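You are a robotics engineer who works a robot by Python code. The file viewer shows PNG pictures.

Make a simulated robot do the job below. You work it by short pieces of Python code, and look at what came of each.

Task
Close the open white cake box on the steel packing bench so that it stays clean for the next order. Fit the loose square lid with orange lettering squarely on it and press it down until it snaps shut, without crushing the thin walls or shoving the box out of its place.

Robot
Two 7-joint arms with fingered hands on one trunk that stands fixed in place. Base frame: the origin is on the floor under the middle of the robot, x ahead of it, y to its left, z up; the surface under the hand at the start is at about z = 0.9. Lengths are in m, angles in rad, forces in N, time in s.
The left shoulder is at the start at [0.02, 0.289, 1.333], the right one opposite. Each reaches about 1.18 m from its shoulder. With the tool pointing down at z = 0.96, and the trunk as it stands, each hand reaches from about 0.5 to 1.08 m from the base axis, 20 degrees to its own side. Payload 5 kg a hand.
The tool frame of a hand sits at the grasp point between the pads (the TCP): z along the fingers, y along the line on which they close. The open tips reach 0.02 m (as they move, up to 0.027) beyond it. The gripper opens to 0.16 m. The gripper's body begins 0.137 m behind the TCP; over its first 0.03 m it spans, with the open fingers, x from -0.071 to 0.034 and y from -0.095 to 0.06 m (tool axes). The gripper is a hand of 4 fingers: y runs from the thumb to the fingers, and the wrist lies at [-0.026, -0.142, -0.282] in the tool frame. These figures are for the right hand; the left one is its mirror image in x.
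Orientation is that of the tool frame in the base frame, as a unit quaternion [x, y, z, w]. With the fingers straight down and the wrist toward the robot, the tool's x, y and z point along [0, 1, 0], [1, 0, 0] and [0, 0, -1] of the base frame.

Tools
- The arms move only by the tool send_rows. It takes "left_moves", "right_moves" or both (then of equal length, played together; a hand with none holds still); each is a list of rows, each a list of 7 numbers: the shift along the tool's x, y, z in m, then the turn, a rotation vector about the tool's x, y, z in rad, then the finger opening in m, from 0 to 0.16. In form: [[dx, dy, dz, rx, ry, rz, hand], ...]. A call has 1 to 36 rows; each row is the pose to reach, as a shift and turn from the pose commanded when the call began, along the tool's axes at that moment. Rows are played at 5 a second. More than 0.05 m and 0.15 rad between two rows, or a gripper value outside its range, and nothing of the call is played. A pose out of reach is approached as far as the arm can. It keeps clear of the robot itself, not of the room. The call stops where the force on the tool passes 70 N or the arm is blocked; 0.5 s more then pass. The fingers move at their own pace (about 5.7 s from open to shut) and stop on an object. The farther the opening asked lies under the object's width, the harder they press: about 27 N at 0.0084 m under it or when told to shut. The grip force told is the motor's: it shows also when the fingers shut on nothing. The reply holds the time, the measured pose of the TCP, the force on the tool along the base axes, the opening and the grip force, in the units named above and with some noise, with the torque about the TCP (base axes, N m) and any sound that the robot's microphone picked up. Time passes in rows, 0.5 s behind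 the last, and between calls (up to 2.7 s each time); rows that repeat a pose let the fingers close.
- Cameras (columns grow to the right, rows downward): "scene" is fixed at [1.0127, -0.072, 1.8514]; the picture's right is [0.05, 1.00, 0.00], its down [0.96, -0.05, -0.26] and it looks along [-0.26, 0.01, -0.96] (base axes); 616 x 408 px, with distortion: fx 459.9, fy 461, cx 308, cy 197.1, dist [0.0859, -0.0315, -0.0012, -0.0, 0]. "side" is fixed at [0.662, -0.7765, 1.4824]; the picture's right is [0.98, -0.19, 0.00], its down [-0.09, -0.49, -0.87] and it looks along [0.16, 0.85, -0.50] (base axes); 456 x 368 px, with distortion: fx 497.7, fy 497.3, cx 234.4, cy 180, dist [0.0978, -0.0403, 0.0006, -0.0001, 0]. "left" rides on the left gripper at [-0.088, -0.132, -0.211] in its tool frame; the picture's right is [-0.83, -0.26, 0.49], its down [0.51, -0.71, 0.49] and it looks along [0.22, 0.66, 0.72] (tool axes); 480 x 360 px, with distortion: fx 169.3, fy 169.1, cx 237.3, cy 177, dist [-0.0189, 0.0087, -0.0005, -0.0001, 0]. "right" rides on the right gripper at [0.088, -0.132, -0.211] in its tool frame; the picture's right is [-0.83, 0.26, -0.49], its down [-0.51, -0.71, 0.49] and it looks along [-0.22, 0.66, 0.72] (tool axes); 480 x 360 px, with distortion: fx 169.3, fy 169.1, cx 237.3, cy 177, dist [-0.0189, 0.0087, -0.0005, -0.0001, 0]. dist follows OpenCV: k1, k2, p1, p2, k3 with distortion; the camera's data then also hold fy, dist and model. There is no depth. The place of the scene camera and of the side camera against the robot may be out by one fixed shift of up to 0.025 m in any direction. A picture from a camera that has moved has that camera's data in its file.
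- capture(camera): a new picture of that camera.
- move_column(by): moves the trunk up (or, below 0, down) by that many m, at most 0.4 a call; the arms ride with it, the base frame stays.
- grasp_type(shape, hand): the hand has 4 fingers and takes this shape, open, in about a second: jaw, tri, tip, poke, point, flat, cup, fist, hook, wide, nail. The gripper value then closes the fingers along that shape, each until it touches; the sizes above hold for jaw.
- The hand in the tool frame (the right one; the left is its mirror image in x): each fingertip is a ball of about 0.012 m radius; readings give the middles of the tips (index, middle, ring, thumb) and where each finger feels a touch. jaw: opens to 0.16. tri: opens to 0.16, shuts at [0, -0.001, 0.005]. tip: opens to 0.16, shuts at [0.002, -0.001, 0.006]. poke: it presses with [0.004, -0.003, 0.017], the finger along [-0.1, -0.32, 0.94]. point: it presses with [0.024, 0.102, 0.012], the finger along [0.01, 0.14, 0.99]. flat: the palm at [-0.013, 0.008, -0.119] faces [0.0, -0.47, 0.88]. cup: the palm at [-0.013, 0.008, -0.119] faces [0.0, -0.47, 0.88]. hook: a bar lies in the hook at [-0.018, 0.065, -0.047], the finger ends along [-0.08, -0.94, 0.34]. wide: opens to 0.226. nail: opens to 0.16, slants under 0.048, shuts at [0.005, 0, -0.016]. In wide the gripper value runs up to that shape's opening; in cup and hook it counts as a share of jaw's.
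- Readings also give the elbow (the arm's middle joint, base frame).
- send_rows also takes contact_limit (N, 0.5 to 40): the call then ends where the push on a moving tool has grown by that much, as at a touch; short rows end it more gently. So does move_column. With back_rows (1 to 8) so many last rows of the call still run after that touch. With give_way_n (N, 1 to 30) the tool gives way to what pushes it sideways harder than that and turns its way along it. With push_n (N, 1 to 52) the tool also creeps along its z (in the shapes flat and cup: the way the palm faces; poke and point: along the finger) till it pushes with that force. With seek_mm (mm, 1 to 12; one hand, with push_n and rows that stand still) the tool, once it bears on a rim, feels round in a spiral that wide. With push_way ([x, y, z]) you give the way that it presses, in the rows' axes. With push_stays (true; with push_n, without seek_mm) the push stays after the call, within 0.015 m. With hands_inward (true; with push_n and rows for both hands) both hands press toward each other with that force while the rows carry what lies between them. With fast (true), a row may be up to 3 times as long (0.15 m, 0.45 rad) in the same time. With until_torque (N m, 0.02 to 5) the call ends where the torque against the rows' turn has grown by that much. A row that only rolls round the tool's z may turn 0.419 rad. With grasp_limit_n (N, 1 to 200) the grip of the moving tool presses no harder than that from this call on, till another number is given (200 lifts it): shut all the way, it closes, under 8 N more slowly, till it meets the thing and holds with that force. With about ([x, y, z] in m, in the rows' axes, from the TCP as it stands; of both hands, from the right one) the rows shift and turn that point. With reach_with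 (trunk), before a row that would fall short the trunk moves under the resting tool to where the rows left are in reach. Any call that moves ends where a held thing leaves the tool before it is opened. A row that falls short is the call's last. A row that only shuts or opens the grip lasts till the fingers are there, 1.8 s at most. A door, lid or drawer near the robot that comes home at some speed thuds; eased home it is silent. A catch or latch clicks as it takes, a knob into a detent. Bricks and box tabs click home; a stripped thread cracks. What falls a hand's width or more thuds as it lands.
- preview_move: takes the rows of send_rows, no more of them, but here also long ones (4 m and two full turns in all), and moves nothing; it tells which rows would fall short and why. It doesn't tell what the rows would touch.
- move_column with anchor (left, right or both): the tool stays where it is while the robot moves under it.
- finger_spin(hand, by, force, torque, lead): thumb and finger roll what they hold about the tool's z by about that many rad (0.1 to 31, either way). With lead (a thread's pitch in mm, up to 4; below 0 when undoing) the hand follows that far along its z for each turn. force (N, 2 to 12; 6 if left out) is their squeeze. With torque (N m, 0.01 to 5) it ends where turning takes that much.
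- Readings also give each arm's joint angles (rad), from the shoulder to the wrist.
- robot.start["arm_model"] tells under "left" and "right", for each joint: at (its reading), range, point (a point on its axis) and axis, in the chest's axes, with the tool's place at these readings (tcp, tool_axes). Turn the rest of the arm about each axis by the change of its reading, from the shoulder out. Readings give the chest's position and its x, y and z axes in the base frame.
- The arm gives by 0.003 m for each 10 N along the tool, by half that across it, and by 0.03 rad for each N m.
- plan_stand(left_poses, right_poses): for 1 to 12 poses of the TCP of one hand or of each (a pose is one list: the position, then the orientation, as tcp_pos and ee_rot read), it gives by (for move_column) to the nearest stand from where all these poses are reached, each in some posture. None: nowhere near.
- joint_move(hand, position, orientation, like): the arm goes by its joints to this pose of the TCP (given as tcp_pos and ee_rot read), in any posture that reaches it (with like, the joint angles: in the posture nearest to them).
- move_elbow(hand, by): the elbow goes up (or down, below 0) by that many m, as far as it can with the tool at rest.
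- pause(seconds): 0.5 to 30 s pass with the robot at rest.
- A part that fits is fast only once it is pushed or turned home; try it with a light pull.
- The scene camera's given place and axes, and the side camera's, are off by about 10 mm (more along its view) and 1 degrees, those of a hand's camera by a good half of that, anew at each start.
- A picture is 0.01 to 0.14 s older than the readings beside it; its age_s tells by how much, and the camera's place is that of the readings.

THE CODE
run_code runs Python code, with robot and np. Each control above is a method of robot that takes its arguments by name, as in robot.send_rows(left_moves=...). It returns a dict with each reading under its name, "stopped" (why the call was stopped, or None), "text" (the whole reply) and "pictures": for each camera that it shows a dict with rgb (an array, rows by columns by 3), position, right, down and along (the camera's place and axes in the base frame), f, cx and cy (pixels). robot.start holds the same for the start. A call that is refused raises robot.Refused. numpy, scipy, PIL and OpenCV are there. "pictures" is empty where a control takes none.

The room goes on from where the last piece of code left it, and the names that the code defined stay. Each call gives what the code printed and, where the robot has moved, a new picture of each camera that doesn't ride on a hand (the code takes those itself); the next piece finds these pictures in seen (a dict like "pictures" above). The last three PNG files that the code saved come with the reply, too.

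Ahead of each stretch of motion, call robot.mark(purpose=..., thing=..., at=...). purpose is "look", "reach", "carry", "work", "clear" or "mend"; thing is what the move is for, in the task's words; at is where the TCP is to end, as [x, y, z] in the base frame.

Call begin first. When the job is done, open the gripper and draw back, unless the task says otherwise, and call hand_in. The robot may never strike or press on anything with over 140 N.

Request:
begin()

```text
The code runs in /workdir/runs/start0.
time: 0.0
left_tcp_pos: [0.7886, 0.2014, 1.1724]
left_ee_rot: [0.707, 0.707, 0.001, -0.001]
left_force: [0.4, 0.1, -0.6]
left_ft_torque: [0.01, -0.02, -0.04]
left_grip_width: 0.1596
left_grip_force: 0.0
left_shape: jaw
left_fingertips: [[-0.0108, 0.0915, 0.0053], [0.0193, 0.0913, 0.0063], [0.0474, 0.0932, 0.0001], [-0.0003, -0.0925, 0.002]]
left_joint angles: [2.569, -0.131, 0.007, 1.662, 0.148, -0.257, -0.017]
left_elbow: [0.2862, 0.2292, 1.688]
right_tcp_pos: [0.6116, -0.3791, 1.2167]
right_ee_rot: [0.707, 0.707, 0.0, -0.001]
right_force: [-0.6, 0.8, 0.1]
right_ft_torque: [0.0, -0.03, 0.01]
right_grip_width: 0.1598
right_grip_force: 0.1
right_shape: jaw
right_fingertips: [[0.0111, 0.0906, 0.0058], [-0.0194, 0.0923, 0.0064], [-0.0479, 0.0932, 0.0], [-0.0009, -0.0925, 0.0026]]
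right_joint angles: [2.967, 0.222, -0.145, 2.112, -0.222, -0.185, -0.044]
right_elbow: [0.1295, -0.3904, 1.7589]
trunk travel left (down, up): [-0.335, 0.355]
chest position: [0.0088, -0.0025, 1.3316]
chest axes: [[1.0, 0.0004, -0.007], [-0.0004, 1.0, 0.0013], [0.007, -0.0013, 1.0]]
at 0 s; pictures: scene, side
```

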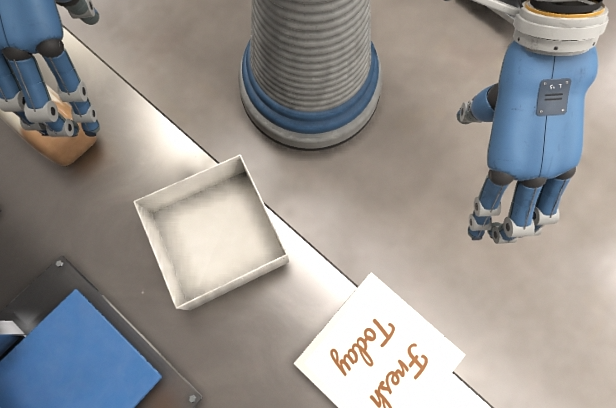

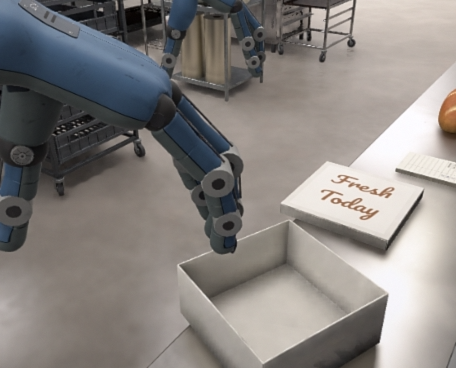

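```python
import cv2, json
from PIL import Image
print({k:(v if k not in('pictures',) else None) for k,v in robot.start.items()})
P={}
for c in ['scene','side','left','right']:
    r=robot.capture(camera=c)
    P[c]=r['pictures'][c]
    print(c,{k:v for k,v in P[c].items() if k!='rgb'})
def save(name,rgb,s=2,crop=None):
    if crop: rgb=rgb[crop[1]:crop[3],crop[0]:crop[2]]
    Image.fromarray(cv2.resize(np.asarray(rgb),None,fx=s,fy=s,interpolation=cv2.INTER_CUBIC)).save(name)
save('scene.png',P['scene']['rgb'],2.5)
save('l.png',P['left']['rgb'],2.5)
save('r.png',P['right']['rgb'],2.5)
```

```text
{'stopped': None, 'text': 'time: 0.0\nleft_tcp_pos: [0.7886, 0.2014, 1.1724]\nleft_ee_rot: [0.707, 0.707, 0.001, -0.001]\nleft_force: [0.4, 0.1, -0.6]\nleft_ft_torque: [0.01, -0.02, -0.04]\nleft_grip_width: 0.1596\nleft_grip_force: 0.0\nleft_shape: jaw\nleft_fingertips: [[-0.0108, 0.0915, 0.0053], [0.0193, 0.0913, 0.0063], [0.0474, 0.0932, 0.0001], [-0.0003, -0.0925, 0.002]]\nleft_joint angles: [2.569, -0.131, 0.007, 1.662, 0.148, -0.257, -0.017]\nleft_elbow: [0.2862, 0.2292, 1.688]\nright_tcp_pos: [0.6116, -0.3791, 1.2167]\nright_ee_rot: [0.707, 0.707, 0.0, -0.001]\nright_force: [-0.6, 0.8, 0.1]\nright_ft_torque: [0.0, -0.03, 0.01]\nright_grip_width: 0.1598\nright_grip_force: 0.1\nright_shape: jaw\nright_fingertips: [[0.0111, 0.0906, 0.0058], [-0.0194, 0.0923, 0.0064], [-0.0479, 0.0932, 0.0], [-0.0009, -0.0925, 0.0026]]\nright_joint angles: [2.967, 0.222, -0.145, 2.112, -0.222, -0.185, -0.044]\nright_elbow: [0.1295, -0.3904, 1.7589]\ntrunk travel left (down, up): [-0.335, 0.355]\nchest position: [0.0088, -0.0025, 1.3316]\nchest axes: [[1.0, 0.0004, -0.007], [-0.0004, 1.0, 0.0013], [0.007, -0.0013, 1.0]]', 'time': 0.0, 'left_tcp_pos': [0.7886, 0.2014, 1.1724], 'left_ee_rot': [0.707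, 0.707, 0.001, -0.001], 'left_force': [0.4, 0.1, -0.6], 'left_ft_torque': [0.01, -0.02, -0.04], 'left_grip_width': 0.1596, 'left_grip_force': 0.0, 'left_shape': 'jaw', 'left_fingertips': [[-0.0108, 0.0915, 0.0053], [0.0193, 0.0913, 0.0063], [0.0474, 0.0932, 0.0001], [-0.0003, -0.0925, 0.002]], 'left_joint angles': [2.569, -0.131, 0.007, 1.662, 0.148, -0.257, -0.017], 'left_elbow': [0.2862, 0.2292, 1.688], 'right_tcp_pos': [0.6116, -0.3791, 1.2167], 'right_ee_rot': [0.707, 0.707, 0.0, -0.001], 'right_force': [-0.6, 0.8, 0.1], 'right_ft_torque': [0.0, -0.03, 0.01], 'right_grip_width': 0.1598, 'right_grip_force': 0.1, 'right_shape': 'jaw', 'right_fingertips': [[0.0111, 0.0906, 0.0058], [-0.0194, 0.0923, 0.0064], [-0.0479, 0.0932, 0.0], [-0.0009, -0.0925, 0.0026]], 'right_joint angles': [2.967, 0.222, -0.145, 2.112, -0.222, -0.185, -0.044], 'right_elbow': [0.1295, -0.3904, 1.7589], 'trunk travel left (down, up)': [-0.335, 0.355], 'chest position': [0.0088, -0.0025, 1.3316], 'chest axes': [[1.0, 0.0004, -0.007], [-0.0004, 1.0, 0.0013], [0.007, -0.0013, 1.0]], 'pictures': None, 'arm_model': {'left': {'at': [2.56982, -0.13073, 0.00733, 1.66068, 0.14783, -0.25744, -0.0171], 'range': [[-1.15192, 2.96706], [-0.40143, 2.56563], [-2.56563, 2.56563], [0.03491, 2.51327], [-2.86234, 2.86234], [-2.00713, 2.00713], [-3.00197, 3.00197]], 'point': [[0.0107, 0.21, 0.0007], [0.0107, 0.2908, 0.0006], [0.0819, 0.2735, 0.113], [0.2772, 0.2327, 0.3567], [0.4029, 0.2287, 0.3034], [0.6255, 0.2298, 0.1325], [0.6592, 0.2297, 0.089]], 'axis': [[0.0, -1.0, 0.0013], [-0.8447, 0.0007, 0.5352], [-0.5306, 0.1293, -0.8377], [0.076, 0.9916, 0.1049], [-0.7931, -0.0036, 0.6091], [0.0139, -0.9998, 0.0121], [-0.612, 0.0011, 0.7909]], 'slides': [False, False, False, False, False, False, False], 'tcp': [0.7716,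 0.203, -0.1476], 'tool_axes': [[-0.0003, 1.0, -0.0016], [0.9999, 0.0003, 0.0128], [0.0128, -0.0016, -0.9999]]}, 'right': {'at': [2.96636, 0.22113, -0.14521, 2.1122, -0.22078, -0.18553, -0.04416], 'range': [[-1.15192, 2.96706], [-0.40143, 2.56563], [-2.56563, 2.56563], [0.03491, 2.51327], [-2.86234, 2.86234], [-2.00713, 2.00713], [-3.00197, 3.00197]], 'point': [[0.0107, -0.2065, 0.0013], [0.0107, -0.2873, 0.0014], [0.0326, -0.3166, 0.1305], [0.1173, -0.3897, 0.4249], [0.2382, -0.3999, 0.3621], [0.448, -0.4024, 0.1756], [0.4816, -0.4024, 0.1322]], 'axis': [[0.0, -1.0, 0.0013], [0.9859, -0.0002, -0.1674], [0.1633, -0.2181, 0.9622], [0.179, 0.9656, 0.1885], [0.7473, -0.0088, -0.6644], [-0.0345, -0.9991, -0.0256], [0.6121, -0.0009, -0.7907]], 'slides': [False, False, False, False, False, False, False], 'tcp': [0.594, -0.3763, -0.1045], 'tool_axes': [[-0.0004, 1.0, -0.0015], [0.9999, 0.0004, 0.013], [0.013, -0.0015, -0.9999]]}}}
scene {'position': array([ 1.0127, -0.072 ,  1.8514]), 'right': array([0.0491, 0.9988, 0.    ]), 'down': array([ 0.9636, -0.0474, -0.263 ]), 'along': array([-0.2627,  0.0129, -0.9648]), 'f': 459.9, 'cx': 308.0, 'cy': 197.1, 'fy': 461.0, 'dist': array([ 0.0859, -0.0315, -0.0012, -0.    ,  0.    ]), 'model': 'radial', 'age_s': 0.128}
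side {'position': array([ 0.662 , -0.7765,  1.4824]), 'right': array([ 0.982 , -0.1891,  0.    ]), 'down': array([-0.094 , -0.4881, -0.8677]), 'along': array([ 0.1641,  0.852 , -0.4971]), 'f': 497.7, 'cx': 234.4, 'cy': 180.0, 'fy': 497.3, 'dist': array([ 0.0978, -0.0403,  0.0006, -0.0001,  0.    ]), 'model': 'radial', 'age_s': 0.129}
left {'position': array([0.6573, 0.1124, 1.3848]), 'right': array([-0.2571, -0.8342, -0.4878]), 'down': array([-0.71  ,  0.5056, -0.4903]), 'along': array([ 0.6555,  0.2203, -0.7223]), 'f': 169.3, 'cx': 237.3, 'cy': 177.0, 'fy': 169.1, 'dist': array([-0.0189,  0.0087, -0.0005, -0.0001,  0.    ]), 'model': 'radial', 'age_s': 0.136}
right {'position': array([ 0.4793, -0.2914,  1.4283]), 'right': array([ 0.2578, -0.8346,  0.4868]), 'down': array([-0.7103, -0.5053, -0.4902]), 'along': array([ 0.655 , -0.2194, -0.7231]), 'f': 169.3, 'cx': 237.3, 'cy': 177.0, 'fy': 169.1, 'dist': array([-0.0189,  0.0087, -0.0005, -0.0001,  0.    ]), 'model': 'radial', 'age_s': 0.139}
at 0 s; pictures: scene.png, l.png, r.png
```

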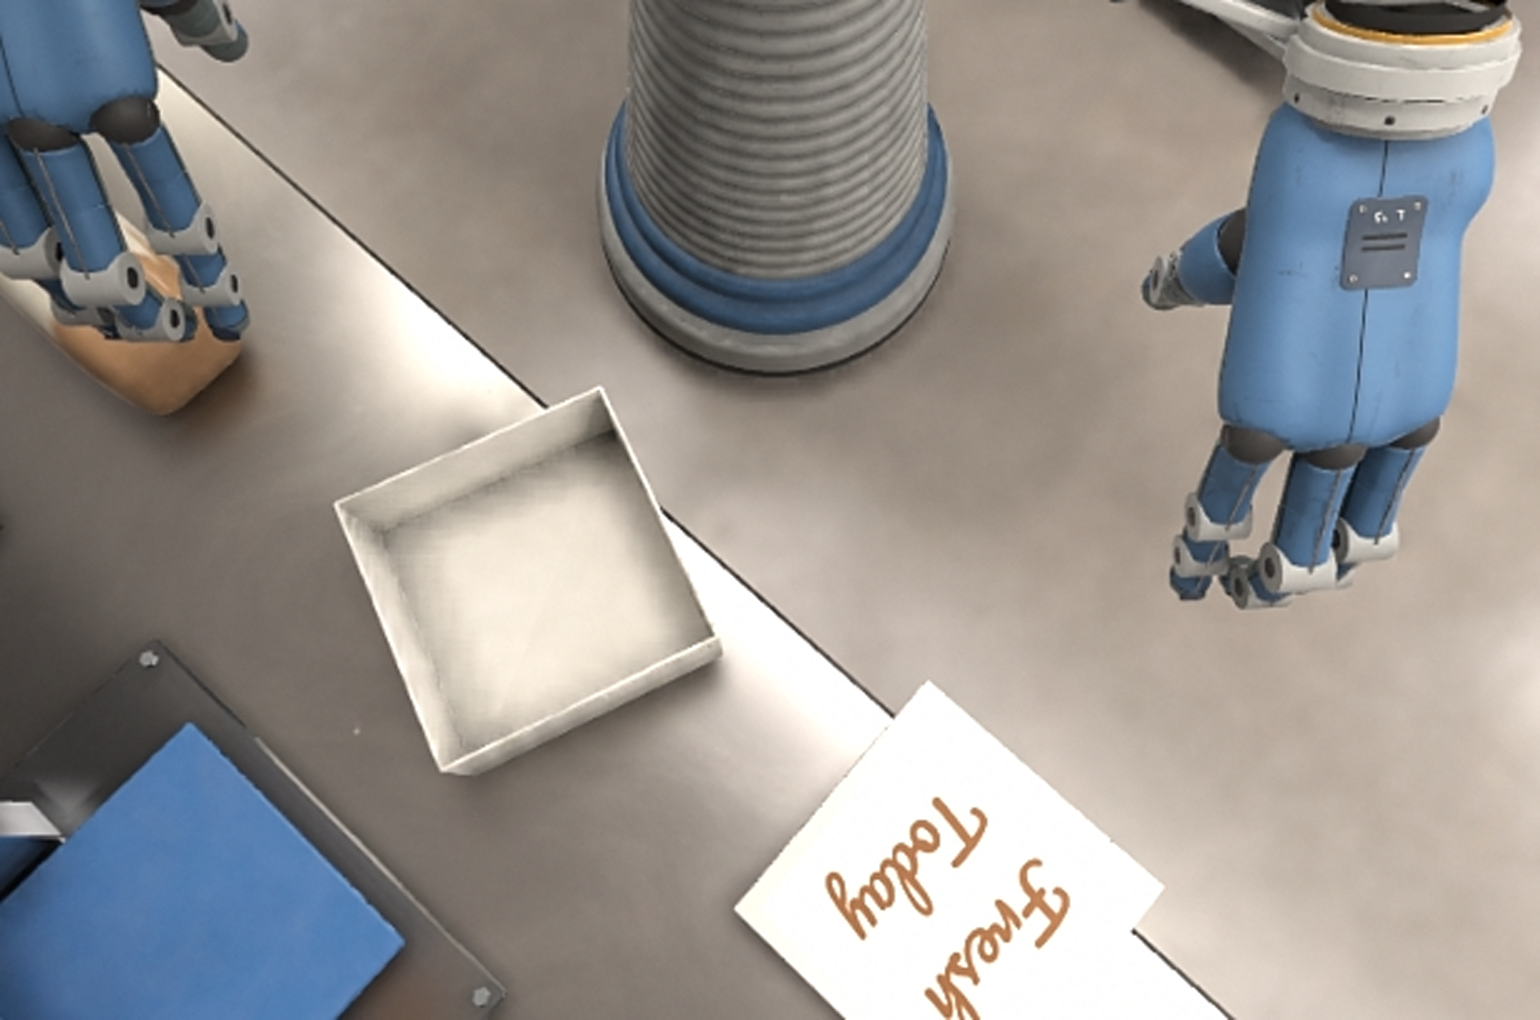

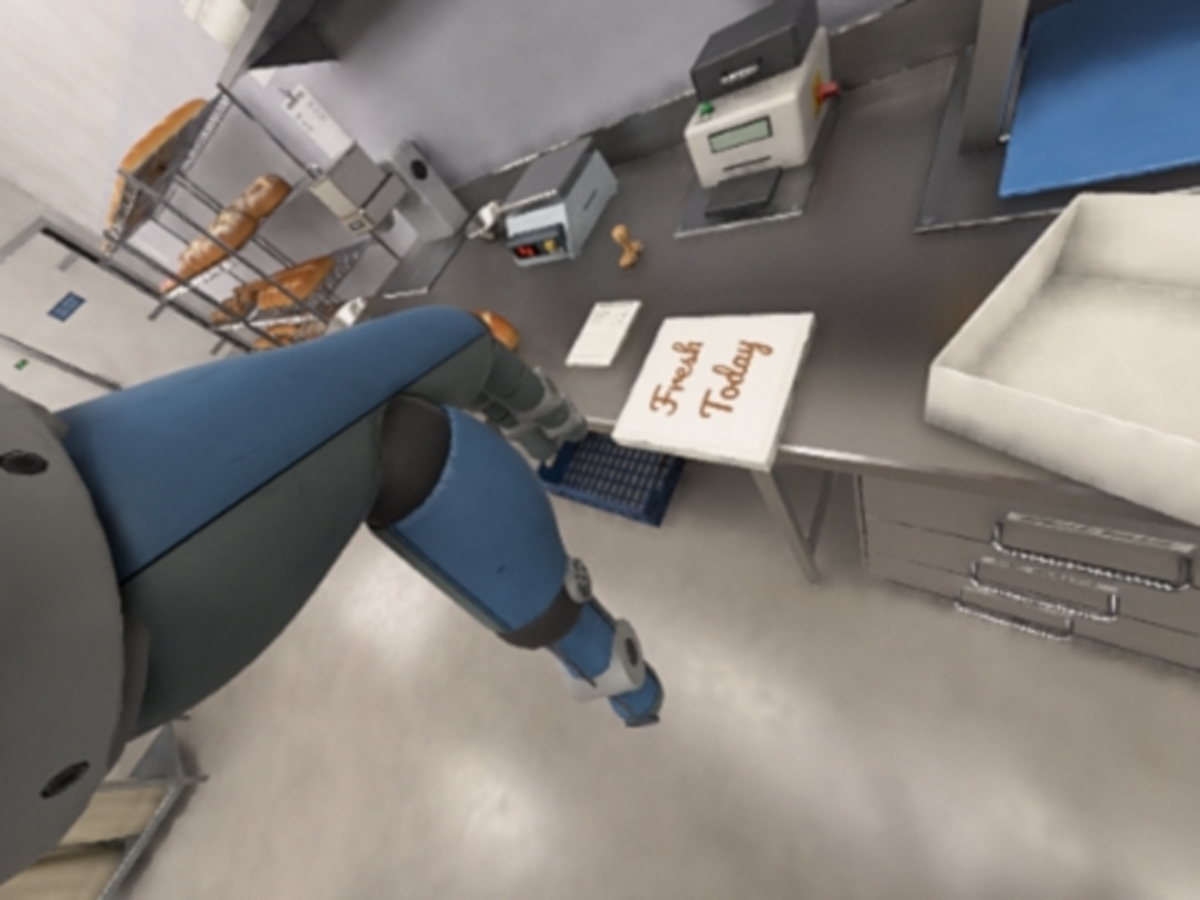

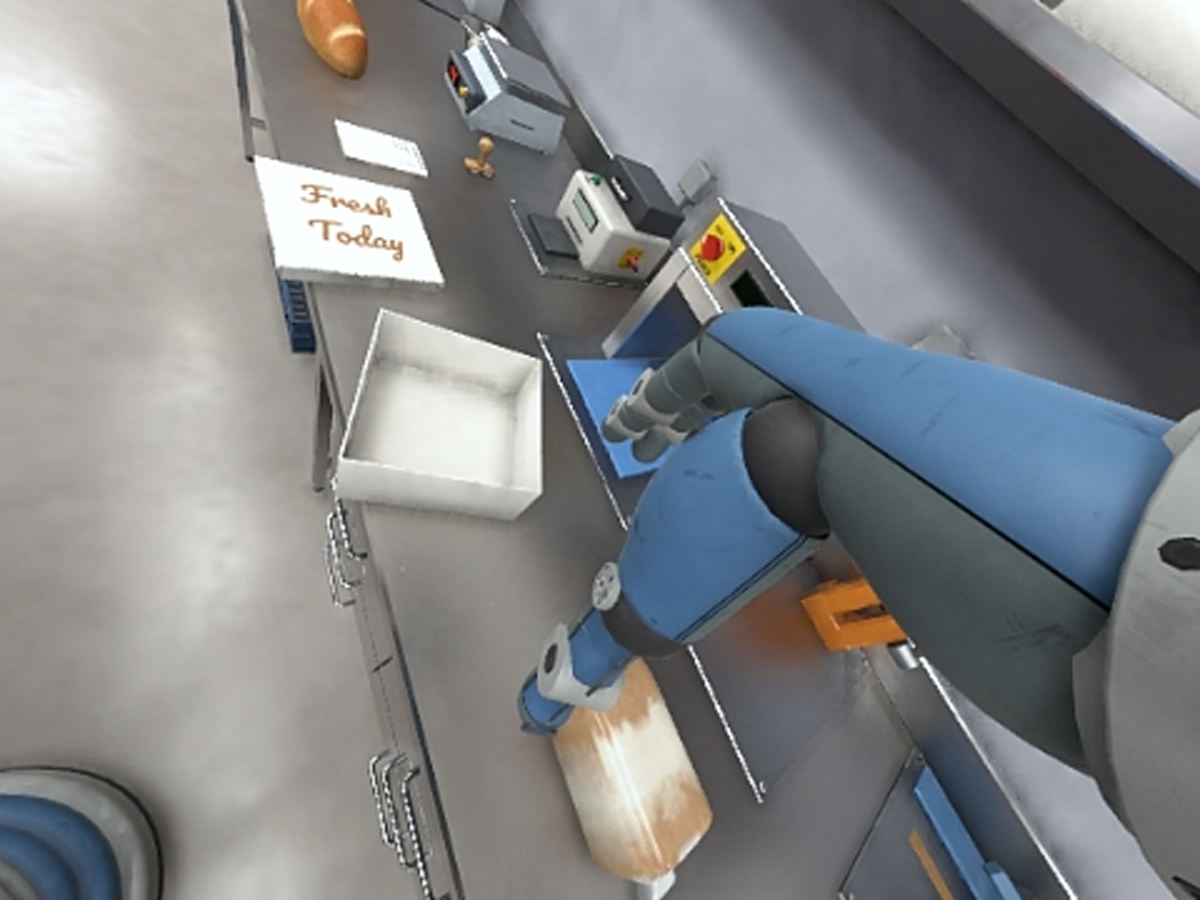

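```python
def zoom(name,rgb,crop,s,gamma=1.0,step=10):
    x0,y0,x1,y1=crop
    im=np.asarray(rgb)[y0:y1,x0:x1].astype(np.float32)/255
    im=(np.clip(im,0,1)**gamma*255).astype(np.uint8)
    im=cv2.resize(im,None,fx=s,fy=s,interpolation=cv2.INTER_CUBIC)
    for x in range((x0//step+1)*step,x1,step):
        X=int((x-x0+0.5)*s); cv2.line(im,(X,0),(X,8),(255,0,0),1); 
        if x%(2*step)==0: cv2.putText(im,str(x),(X-12,20),0,0.4,(255,0,0),1)
    for y in range((y0//step+1)*step,y1,step):
        Y=int((y-y0+0.5)*s); cv2.line(im,(0,Y),(8,Y),(255,0,0),1); 
        if y%(2*step)==0: cv2.putText(im,str(y),(10,Y+4),0,0.4,(255,0,0),1)
    Image.fromarray(im).save(name); return im
zoom('a.png',P['side']['rgb'],(160,140,456,368),5)
zoom('b.png',P['right']['rgb'],(90,50,240,220),7,1.5)
zoom('c.png',P['left']['rgb'],(230,60,480,220),6,1.5)
```

```text
at 0 s; pictures: a.png, b.png, c.png
```

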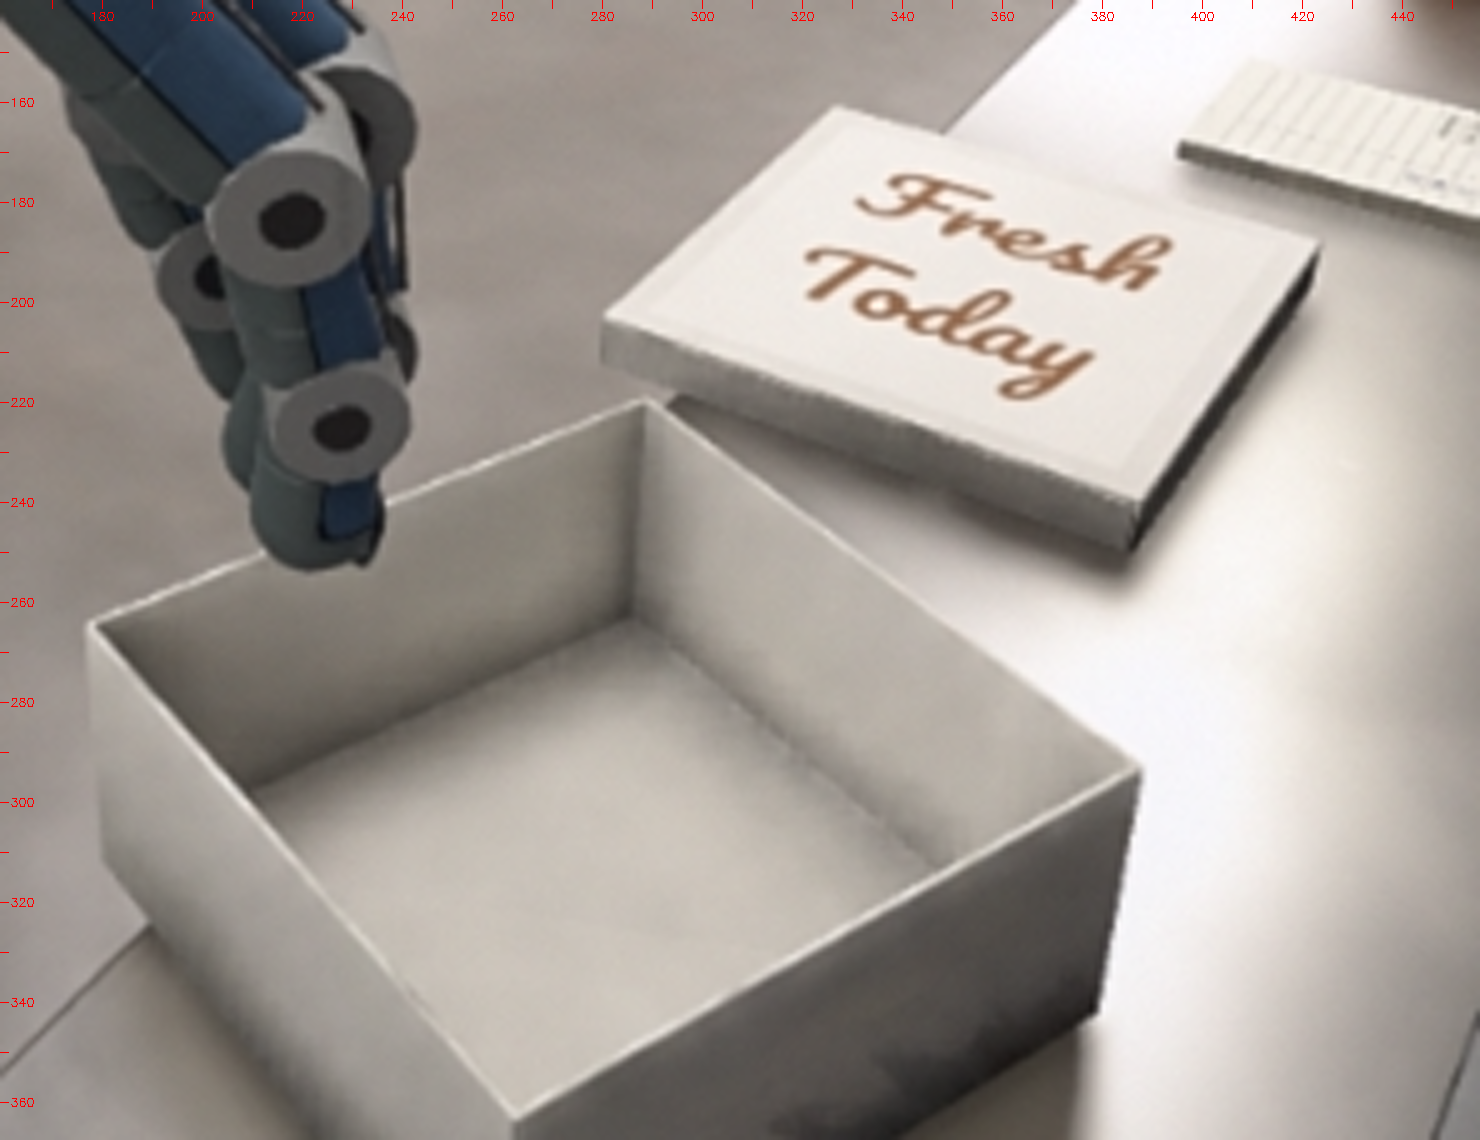

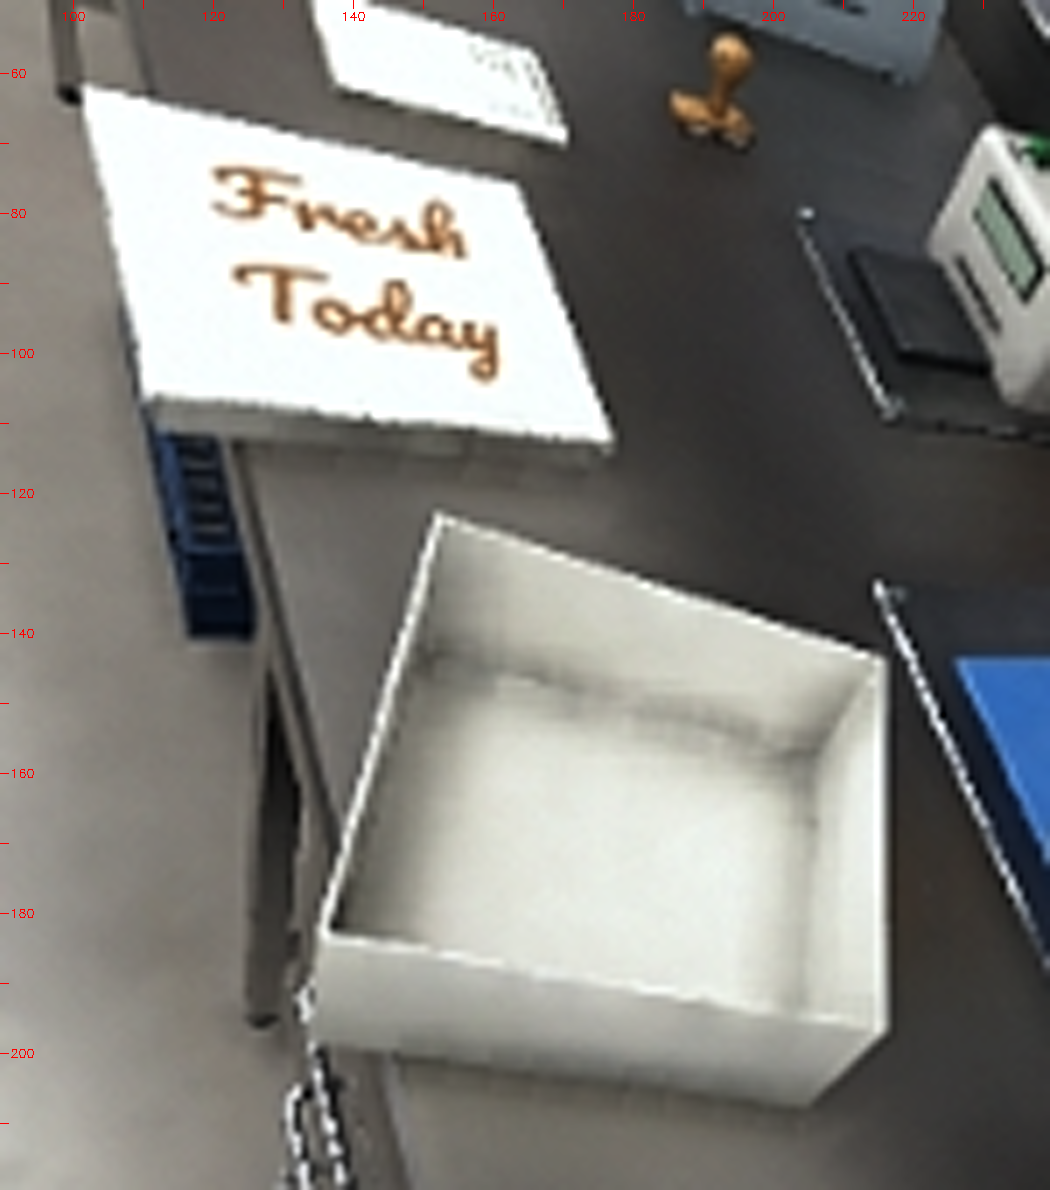

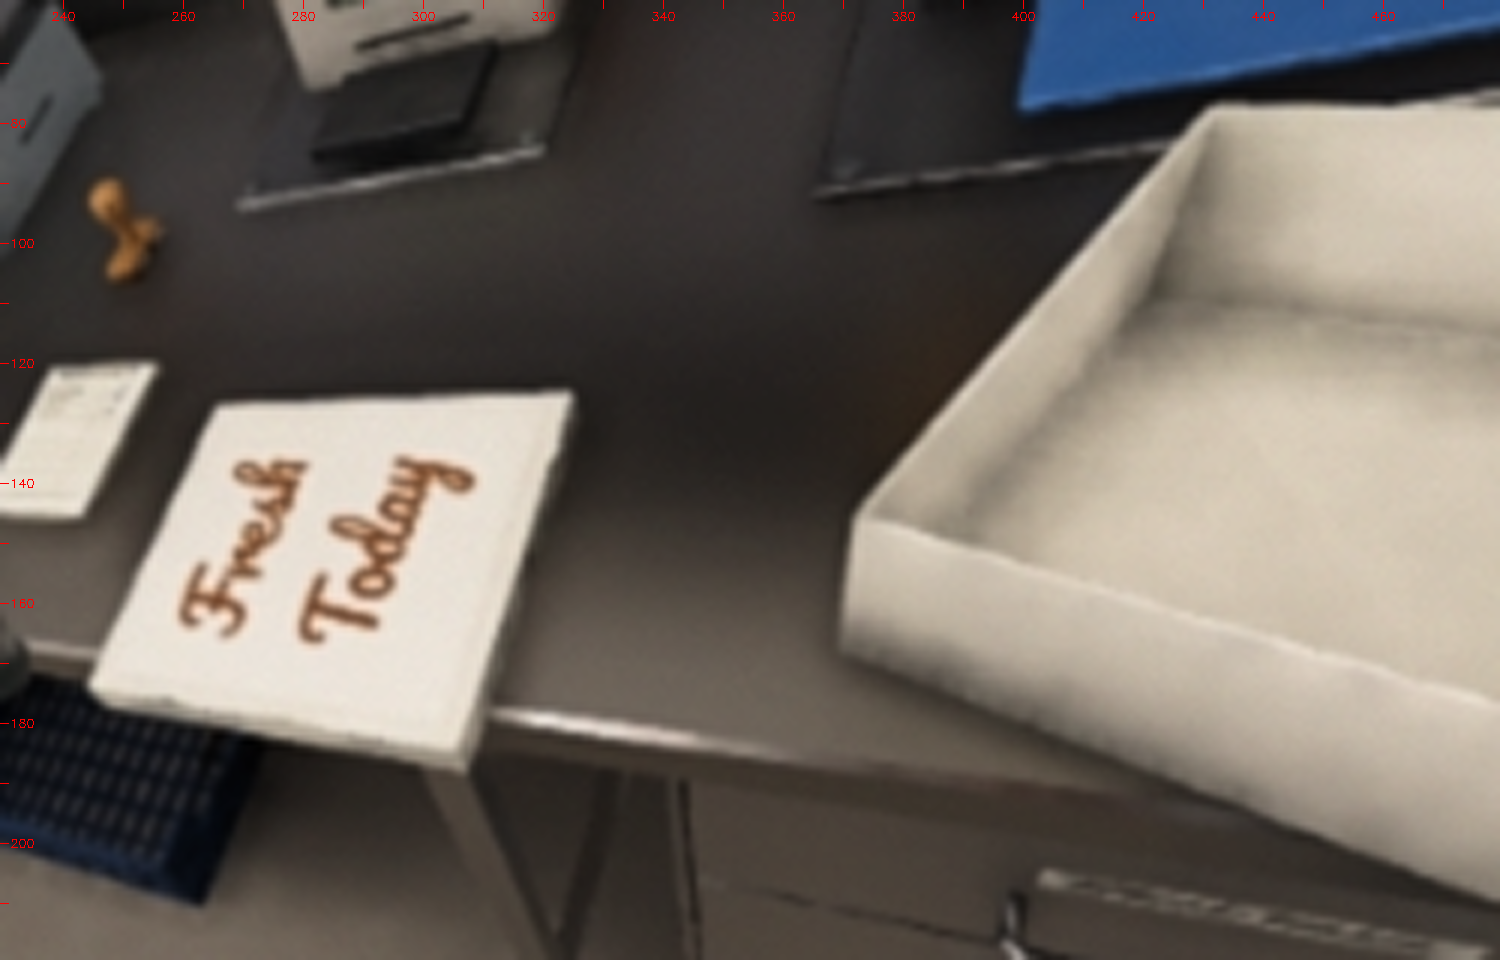

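```python
zoom('a.png',P['scene']['rgb'],(120,140,310,325),7,1.5)
zoom('b.png',P['scene']['rgb'],(280,255,500,408),6,2)
```

```text
at 0 s; pictures: a.png, b.png
```

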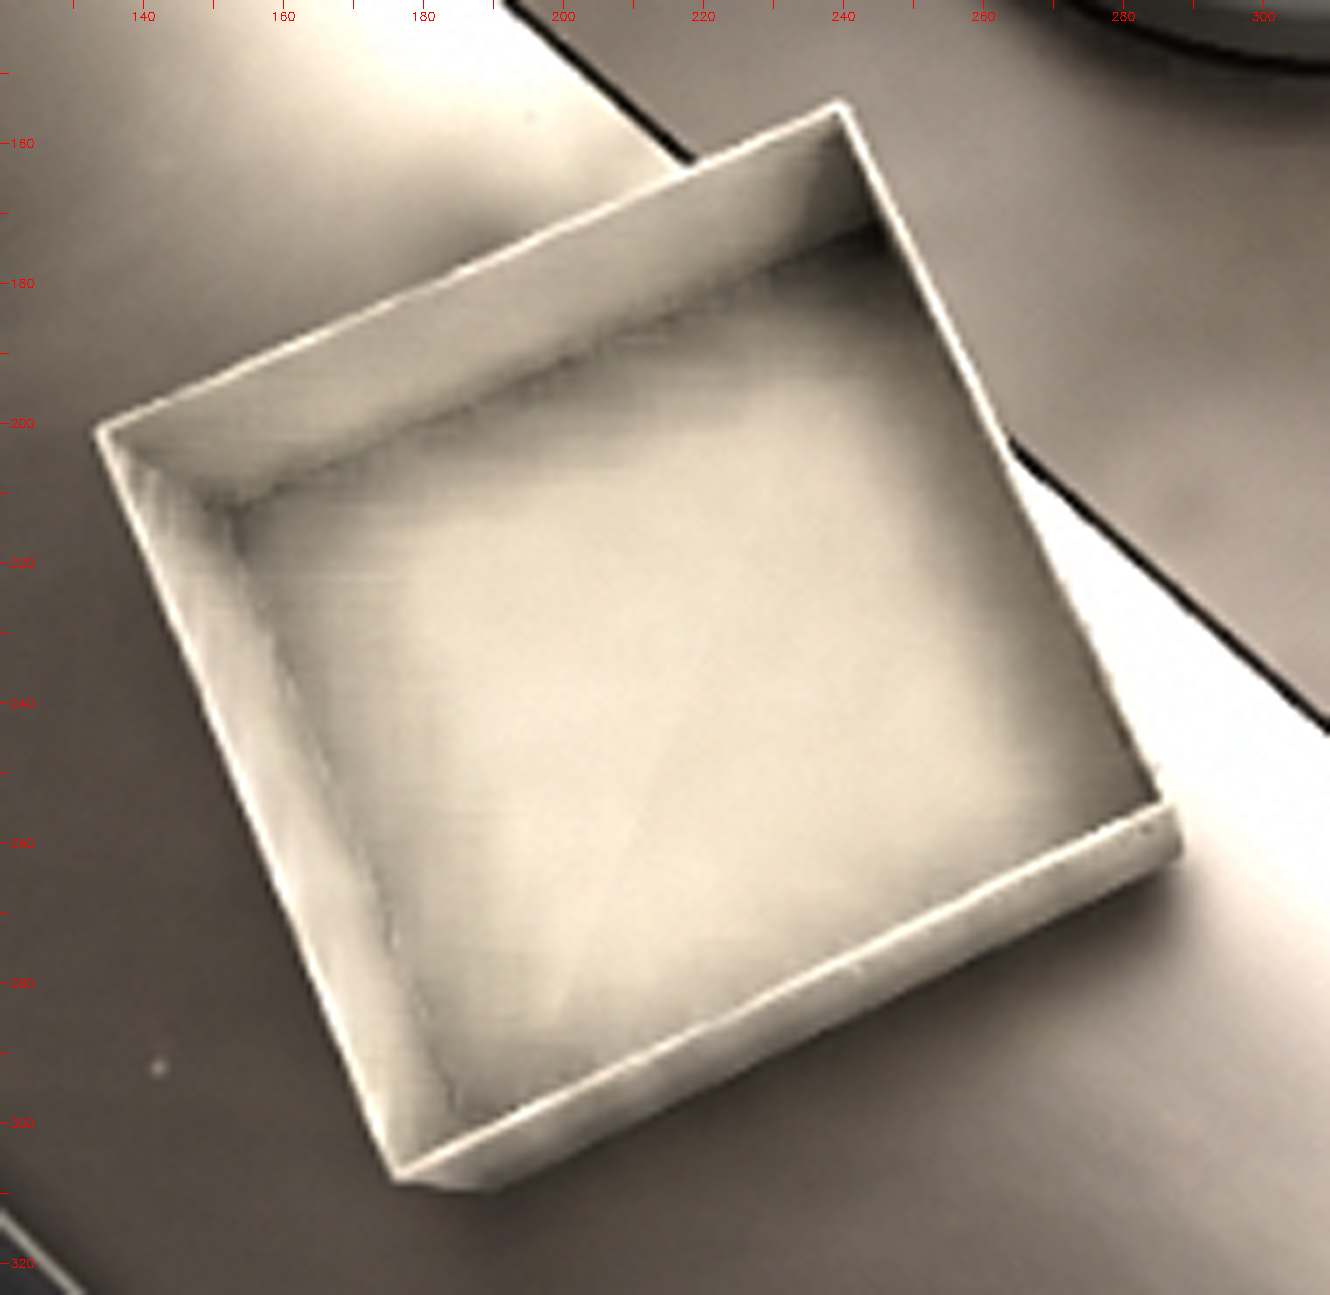

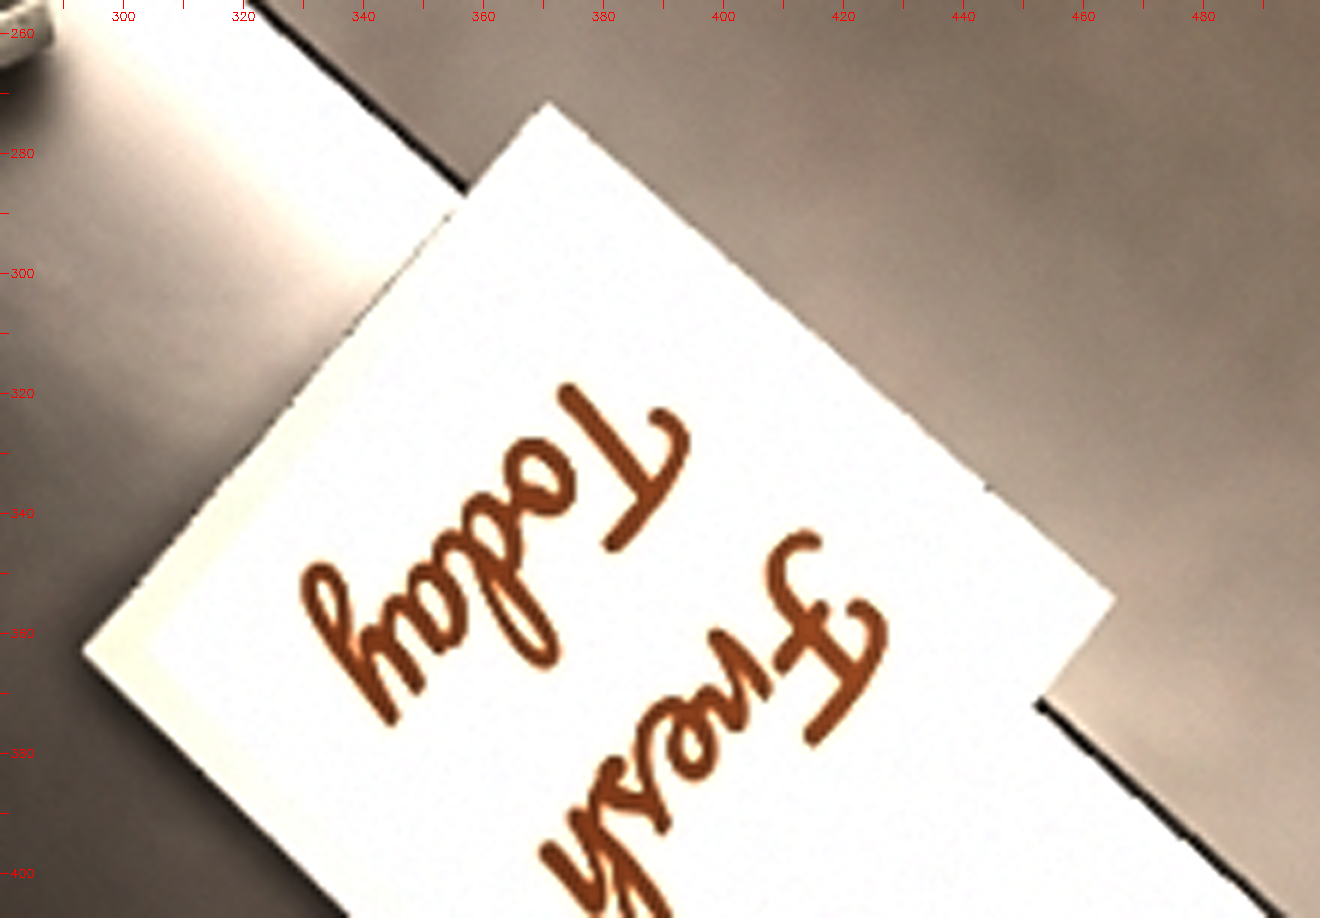

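```python
from scipy.spatial.transform import Rotation as Rot
from scipy.optimize import least_squares
np.set_printoptions(precision=4,suppress=True,linewidth=150)
def camR(p):
    R=np.array([p['right'],p['down'],p['along']]).T
    u,s,vt=np.linalg.svd(R); return u@vt
def proj(p,X,d=None):
    R=camR(p); t=np.array(p['position'],float)
    if d is not None:
        t=t+R@d[:3]; R=R@Rot.from_rotvec(d[3:6]).as_matrix()
    Y=(np.atleast_2d(X)-t)@R
    x=Y[:,0]/Y[:,2]; y=Y[:,1]/Y[:,2]; k1,k2,p1,p2,k3=p['dist']; r2=x*x+y*y
    f=1+k1*r2+k2*r2**2+k3*r2**3
    xd=x*f+2*p1*x*y+p2*(r2+2*x*x); yd=y*f+p1*(r2+2*y*y)+2*p2*x*y
    return np.c_[p['f']*xd+p['cx'],p['fy']*yd+p['cy']]
def ray(p,uv,d=None):
    R=camR(p); t=np.array(p['position'],float)
    if d is not None:
        t=t+R@d[:3]; R=R@Rot.from_rotvec(d[3:6]).as_matrix()
    K=np.array([[p['f'],0,p['cx']],[0,p['fy'],p['cy']],[0,0,1]])
    n=cv2.undistortPoints(np.array([[uv]],float),K,np.array(p['dist']))[0,0]
    v=R@np.array([n[0],n[1],1]); return t,v/np.linalg.norm(v)
def onz(p,uv,z,d=None):
    t,v=ray(p,uv,d); return t+v*(z-t[2])/v[2]
def sq(cx,cy,yaw,a,z,b=None):
    b=a if b is None else b
    c,s=np.cos(yaw),np.sin(yaw)
    L=np.array([[-1,1],[-1,-1],[1,-1],[1,1]])*[a/2,b/2]
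    return np.c_[cx+c*L[:,0]-s*L[:,1],cy+s*L[:,0]+c*L[:,1],np.full(4,z)]
obs0={'scene':dict(A=(239.9,153.5),B=(132.9,200.8),C=(175.9,308.4),D=(286.9,254.2),Cb=(189.5,309.5),Db=(288.6,261.6),E=(371,271.2),F=(465.7,354.3),H=(293,363)),
'side':dict(A=(176.7,264.3),B=(262.1,363.9),C=(388.1,293.1),D=(289.1,218.7),Ab=(179.9,311.5),Cb=(379.1,342.1),E=(280.1,202.7),F=(326.7,160.3),G=(423.9,188.1),H=(387.5,240.1),Eb=(279.9,211.9),Hb=(385.9,249.7)),
'right':dict(A=(135.6,183.2),B=(216.5,196.6),C=(216.2,143.4),D=(151.9,122.5),Bb=(204.9,207.5),Ab=(134.1,198.5),E=(109.9,106.1),F=(101.2,61.8),G=(163.4,75.8),H=(177.2,112.5)),
'left':dict(C=(431.5,76.7),D=(372.2,145.2),Db=(369.5,167.8),E=(307.5,184.8),F=(244.3,173.3),G=(265.7,127),H=(325,124.7))}
cams=['scene','side','left','right']
def pts(x):
    bx,by,byaw,ba,bh,lx,ly,lyaw,la,lh,z0=x[:11]
    o={}
    for n,p,q in zip('ABCD',sq(bx,by,byaw,ba,z0+bh),sq(bx,by,byaw,ba,z0)): o[n]=p;o[n+'b']=q
    for n,p,q in zip('FEHG',sq(lx,ly,lyaw,la,z0+lh),sq(lx,ly,lyaw,la,z0)): o[n]=p;o[n+'b']=q
    return o
def res(x):
    o=pts(x); r=[]; sh=x[35:38]
    for i,c in enumerate(cams):
        d=x[11+6*i:17+6*i]
        for n,uv in obs0[c].items(): r+=list((proj(P[c],o[n],d)[0]-uv)/0.5)
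        if i<2:
            r+=list((d[:3]-camR(P[c]).T@sh)/[0.006,0.006,0.01])+list(d[3:]/0.011)
        else: r+=list(d[:3]/[0.0035,0.0035,0.005])+list(d[3:]/0.006)
    r+=list(sh/0.012)
    return np.array(r)
x0=np.r_[0.84,-0.25,0.4,0.22,0.1,1.08,0.08,-0.75,0.23,0.025,0.9,np.zeros(27)]
S=least_squares(res,x0); X=S.x
sd=np.sqrt(np.diag(np.linalg.inv(S.jac.T@S.jac)))
print(X[:11],sd[:11],S.cost); print(X[11:35].reshape(4,6),X[35:])
for k,v in pts(X).items(): print(k,v)
D={c:X[11+6*i:17+6*i] for i,c in enumerate(cams)}
for c in cams: print(c,{n:np.round(proj(P[c],pts(X)[n],D[c])[0]-uv,1) for n,uv in obs0[c].items()})
for uv in [(191,140),(217,163),(263.5,203.5),(309,244.5),(356.5,286.5),(452,372.5),(490,407)]: print(onz(P['scene'],uv,X[10],D['scene']))
```

```text
[ 0.8194 -0.2417  0.3929  0.2186  0.0964  1.0723  0.0623 -0.7889  0.2282  0.0233  0.8957] [0.0041 0.0032 0.0041 0.002  0.0012 0.0059 0.0037 0.0042 0.0022 0.0009 0.0061] 16.273547005873166
[[ 0.0045 -0.0072  0.0125 -0.0001  0.0017  0.0078]
 [-0.0108  0.0019 -0.0066 -0.0056  0.0013  0.0033]
 [-0.0004 -0.0001 -0.0017 -0.0017  0.0024  0.0035]
 [ 0.0002 -0.0004  0.0025 -0.0026  0.0007 -0.01  ]] [-0.0088  0.0022 -0.003 ]
A [ 0.6766 -0.1826  0.9922]
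Ab [ 0.6766 -0.1826  0.8957]
B [ 0.7603 -0.3846  0.9922]
Bb [ 0.7603 -0.3846  0.8957]
C [ 0.9623 -0.3008  0.9922]
Cb [ 0.9623 -0.3008  0.8957]
D [ 0.8786 -0.0989  0.9922]
Db [ 0.8786 -0.0989  0.8957]
F [1.0728 0.2237 0.9191]
Fb [1.0728 0.2237 0.8957]
E [0.9109 0.0629 0.9191]
Eb [0.9109 0.0629 0.8957]
H [ 1.0717 -0.099   0.9191]
Hb [ 1.0717 -0.099   0.8957]
G [1.2336 0.0618 0.9191]
Gb [1.2336 0.0618 0.8957]
scene {'A': array([-0.1,  0.3]), 'B': array([0. , 0.1]), 'C': array([-0.3, -0.2]), 'D': array([0.3, 0. ]), 'Cb': array([-0.3,  0.2]), 'Db': array([ 0.6, -0.6]), 'E': array([-0.1,  0.1]), 'F': array([-0.3,  0.1]), 'H': array([0.3, 0. ])}
side {'A': array([-0.,  0.]), 'B': array([ 0.1, -0.1]), 'C': array([0.1, 0. ]), 'D': array([-0.2,  0.1]), 'Ab': array([ 0.1, -0.2]), 'Cb': array([-0.1,  0.1]), 'E': array([-0.2,  0. ]), 'F': array([0.2, 0.1]), 'G': array([ 0.3, -0.5]), 'H': array([0.2, 0. ]), 'Eb': array([-0.5,  0.1]), 'Hb': array([-0.1,  0.5])}
left {'C': array([0.1, 0.2]), 'D': array([ 0.4, -0.1]), 'Db': array([-0.3, -0.5]), 'E': array([-1. , -0.4]), 'F': array([0. , 0.6]), 'G': array([0.2, 0.2]), 'H': array([0.5, 0.2])}
right {'A': array([-0.1, -0. ]), 'B': array([ 0.1, -0.1]), 'C': array([-0.2, -0.3]), 'D': array([0.2, 0.4]), 'Bb': array([0.5, 0.1]), 'Ab': array([-0.4, -0.2]), 'E': array([ 0.6, -0.2]), 'F': array([-0.5,  0.3]), 'G': array([-0.2,  0.2]), 'H': array([-0.1, -0.1])}
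[ 0.6018 -0.3012  0.8957]
[ 0.658  -0.2452  0.8957]
[ 0.7541 -0.1478  0.8957]
[ 0.8469 -0.0565  0.8957]
[0.9372 0.0343 0.8957]
[1.1054 0.2007 0.8957]
[1.1668 0.2612 0.8957]
at 0 s; pictures: none, as the robot has not moved
```

```python
def toolR(head,beta):
    f=np.array([np.cos(head),np.sin(head),0]); up=np.array([0,0,1.])
    z=f*np.cos(beta)-up*np.sin(beta); y=up*np.cos(beta)+f*np.sin(beta)
    return np.c_[np.cross(y,z),y,z]
def pose(p,R): return list(map(float,p))+list(map(float,Rot.from_matrix(R).as_quat()))
o=pts(X)
M=(o['E']+o['F'])/2; hl=X[7]; hb=X[2]-np.pi/2
fl=np.array([np.cos(hl),np.sin(hl),0]); fb=np.array([np.cos(hb),np.sin(hb),0])
Mb=(o['A']+o['D'])/2
for b in [0,8,15,20]:
    be=np.radians(b)
    L=[pose(M-[0,0,.012]-0.06*fl,toolR(hl,be)),pose(M-[0,0,.012]+0.01*fl,toolR(hl,be)),pose(M+[0,0,.13],toolR(hl,be)),pose(Mb+[0,0,.05],toolR(hb,be)),pose(Mb-[0,0,.01],toolR(hb,be)),pose(Mb-0.08*fb,toolR(hb,be))]
    r=robot.plan_stand(left_poses=L); print(b,r['text'])
AM=robot.start['arm_model']
def fk(h,q,chest=np.array([0.0088,-0.0025,1.3316]),CA=np.array(robot.start['chest axes']).T):
    m=AM[h]; R=np.eye(3); t=np.zeros(3); J=[]
    for i in range(7):
        a=np.array(m['axis'][i]); a/=np.linalg.norm(a); p=np.array(m['point'][i])
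        J.append(chest+CA@(R@p+t))
        Ri=Rot.from_rotvec(a*(q[i]-m['at'][i])).as_matrix()
        t=t+R@(p-Ri@p); R=R@Ri
    return chest+CA@(R@np.array(m['tcp'])+t),CA@R@np.array(m['tool_axes']).T,np.array(J)
def ik(h,p,R,q0,dz=0):
    ch=np.array([0.0088,-0.0025,1.3316+dz]); rg=np.array(AM[h]['range'])
    def f(q):
        a,B,_=fk(h,q,ch); return np.r_[(a-p)*100,Rot.from_matrix(B@R.T).as_rotvec()*30,(q-q0)*0.05]
    s=least_squares(f,np.clip(q0,rg[:,0]+1e-3,rg[:,1]-1e-3),bounds=(rg[:,0],rg[:,1])); return s.x,np.linalg.norm(s.fun[:6]),fk(h,s.x,ch)[2]
for dz in [-0.15,-0.2,-0.25]:
    q=np.array(AM['left']['at']); be=np.radians(12)
    for p,R in [(M-[0,0,.012]-0.06*fl,toolR(hl,be)),(M-[0,0,.012],toolR(hl,be)),(Mb,toolR(hb,be))]:
        q,e,J=ik('left',p,R,q,dz); print(dz,q,round(e,3),J[3],J[5])
    q=np.array(AM['right']['at']); p,R,_=fk('right',q); q,e,J=ik('right',p,R,q,dz); print(' right',q,e,J[3])
```

```text
0 by: None
8 by: None
15 by: -0.3
20 by: -0.3
-0.15 [ 1.4764  0.1124 -0.1601  0.7453 -0.6695  1.5871  0.6391] 0.0 [0.458  0.3441 1.1067] [0.7531 0.4212 0.8264]
-0.15 [ 1.3127  0.0819 -0.1419  0.3604 -0.6517  1.3774  0.7417] 0.0 [0.4412 0.3299 1.0357] [0.7953 0.3786 0.8264]
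-0.15 [ 1.808  -0.2467 -0.0228  1.2794 -0.7837  1.7217  0.4661] 0.0 [0.4493 0.18   1.2509] [0.685  0.1516 0.9114]
 right [ 2.9671 -0.2836 -0.53    1.9055  0.8856 -0.7636 -0.9209] 0.00058255413305921 [ 0.1244 -0.1814  1.605 ]
-0.2 [ 1.6063  0.1329 -0.1071  0.8913 -0.7443  1.5869  0.607 ] 0.0 [0.4631 0.3514 1.1139] [0.7531 0.4212 0.8264]
-0.2 [ 1.4989  0.087  -0.0821  0.6319 -0.7194  1.4367  0.6753] 0.0 [0.4611 0.3301 1.0662] [0.7953 0.3786 0.8264]
-0.2 [ 1.9089 -0.2012  0.0544  1.3518 -0.8411  1.6729  0.4566] 0.0 [0.4439 0.1972 1.2452] [0.685  0.1516 0.9114]
 right [ 2.9671 -0.3217 -0.5954  1.8116  0.86   -0.8921 -0.8649] 0.0004879295071777892 [ 0.1225 -0.1668  1.5515]
-0.25 [ 1.7194  0.1554 -0.0679  0.9984 -0.8029  1.5669  0.59  ] 0.0 [0.4611 0.36   1.1138] [0.7531 0.4212 0.8264]
-0.25 [ 1.6272  0.1029 -0.0383  0.7782 -0.7735  1.4388  0.6483] 0.0 [0.4653 0.3357 1.0731] [0.7953 0.3786 0.8264]
-0.25 [ 2.0015 -0.159   0.1167  1.408  -0.8831  1.619   0.4606] 0.0 [0.4344 0.2137 1.2354] [0.685  0.1516 0.9114]
 right [ 2.9671 -0.3322 -0.6433  1.705   0.8224 -1.0035 -0.8015] 0.0004256724181471592 [ 0.1214 -0.1635  1.5008]
at 0 s; pictures: scene, side
```

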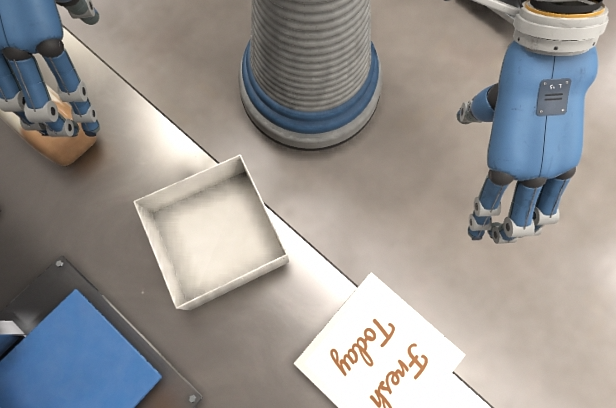

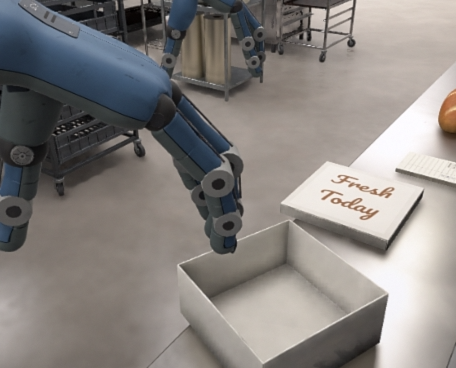

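```python
zoom('a.png',P['side']['rgb'],(0,0,300,270),4,0.7)
zoom('b.png',P['side']['rgb'],(150,0,290,95),10,0.7)
zoom('c.png',P['left']['rgb'],(170,130,290,300),7,0.7)
```

```text
at 0 s; pictures: a.png, b.png, c.png
```

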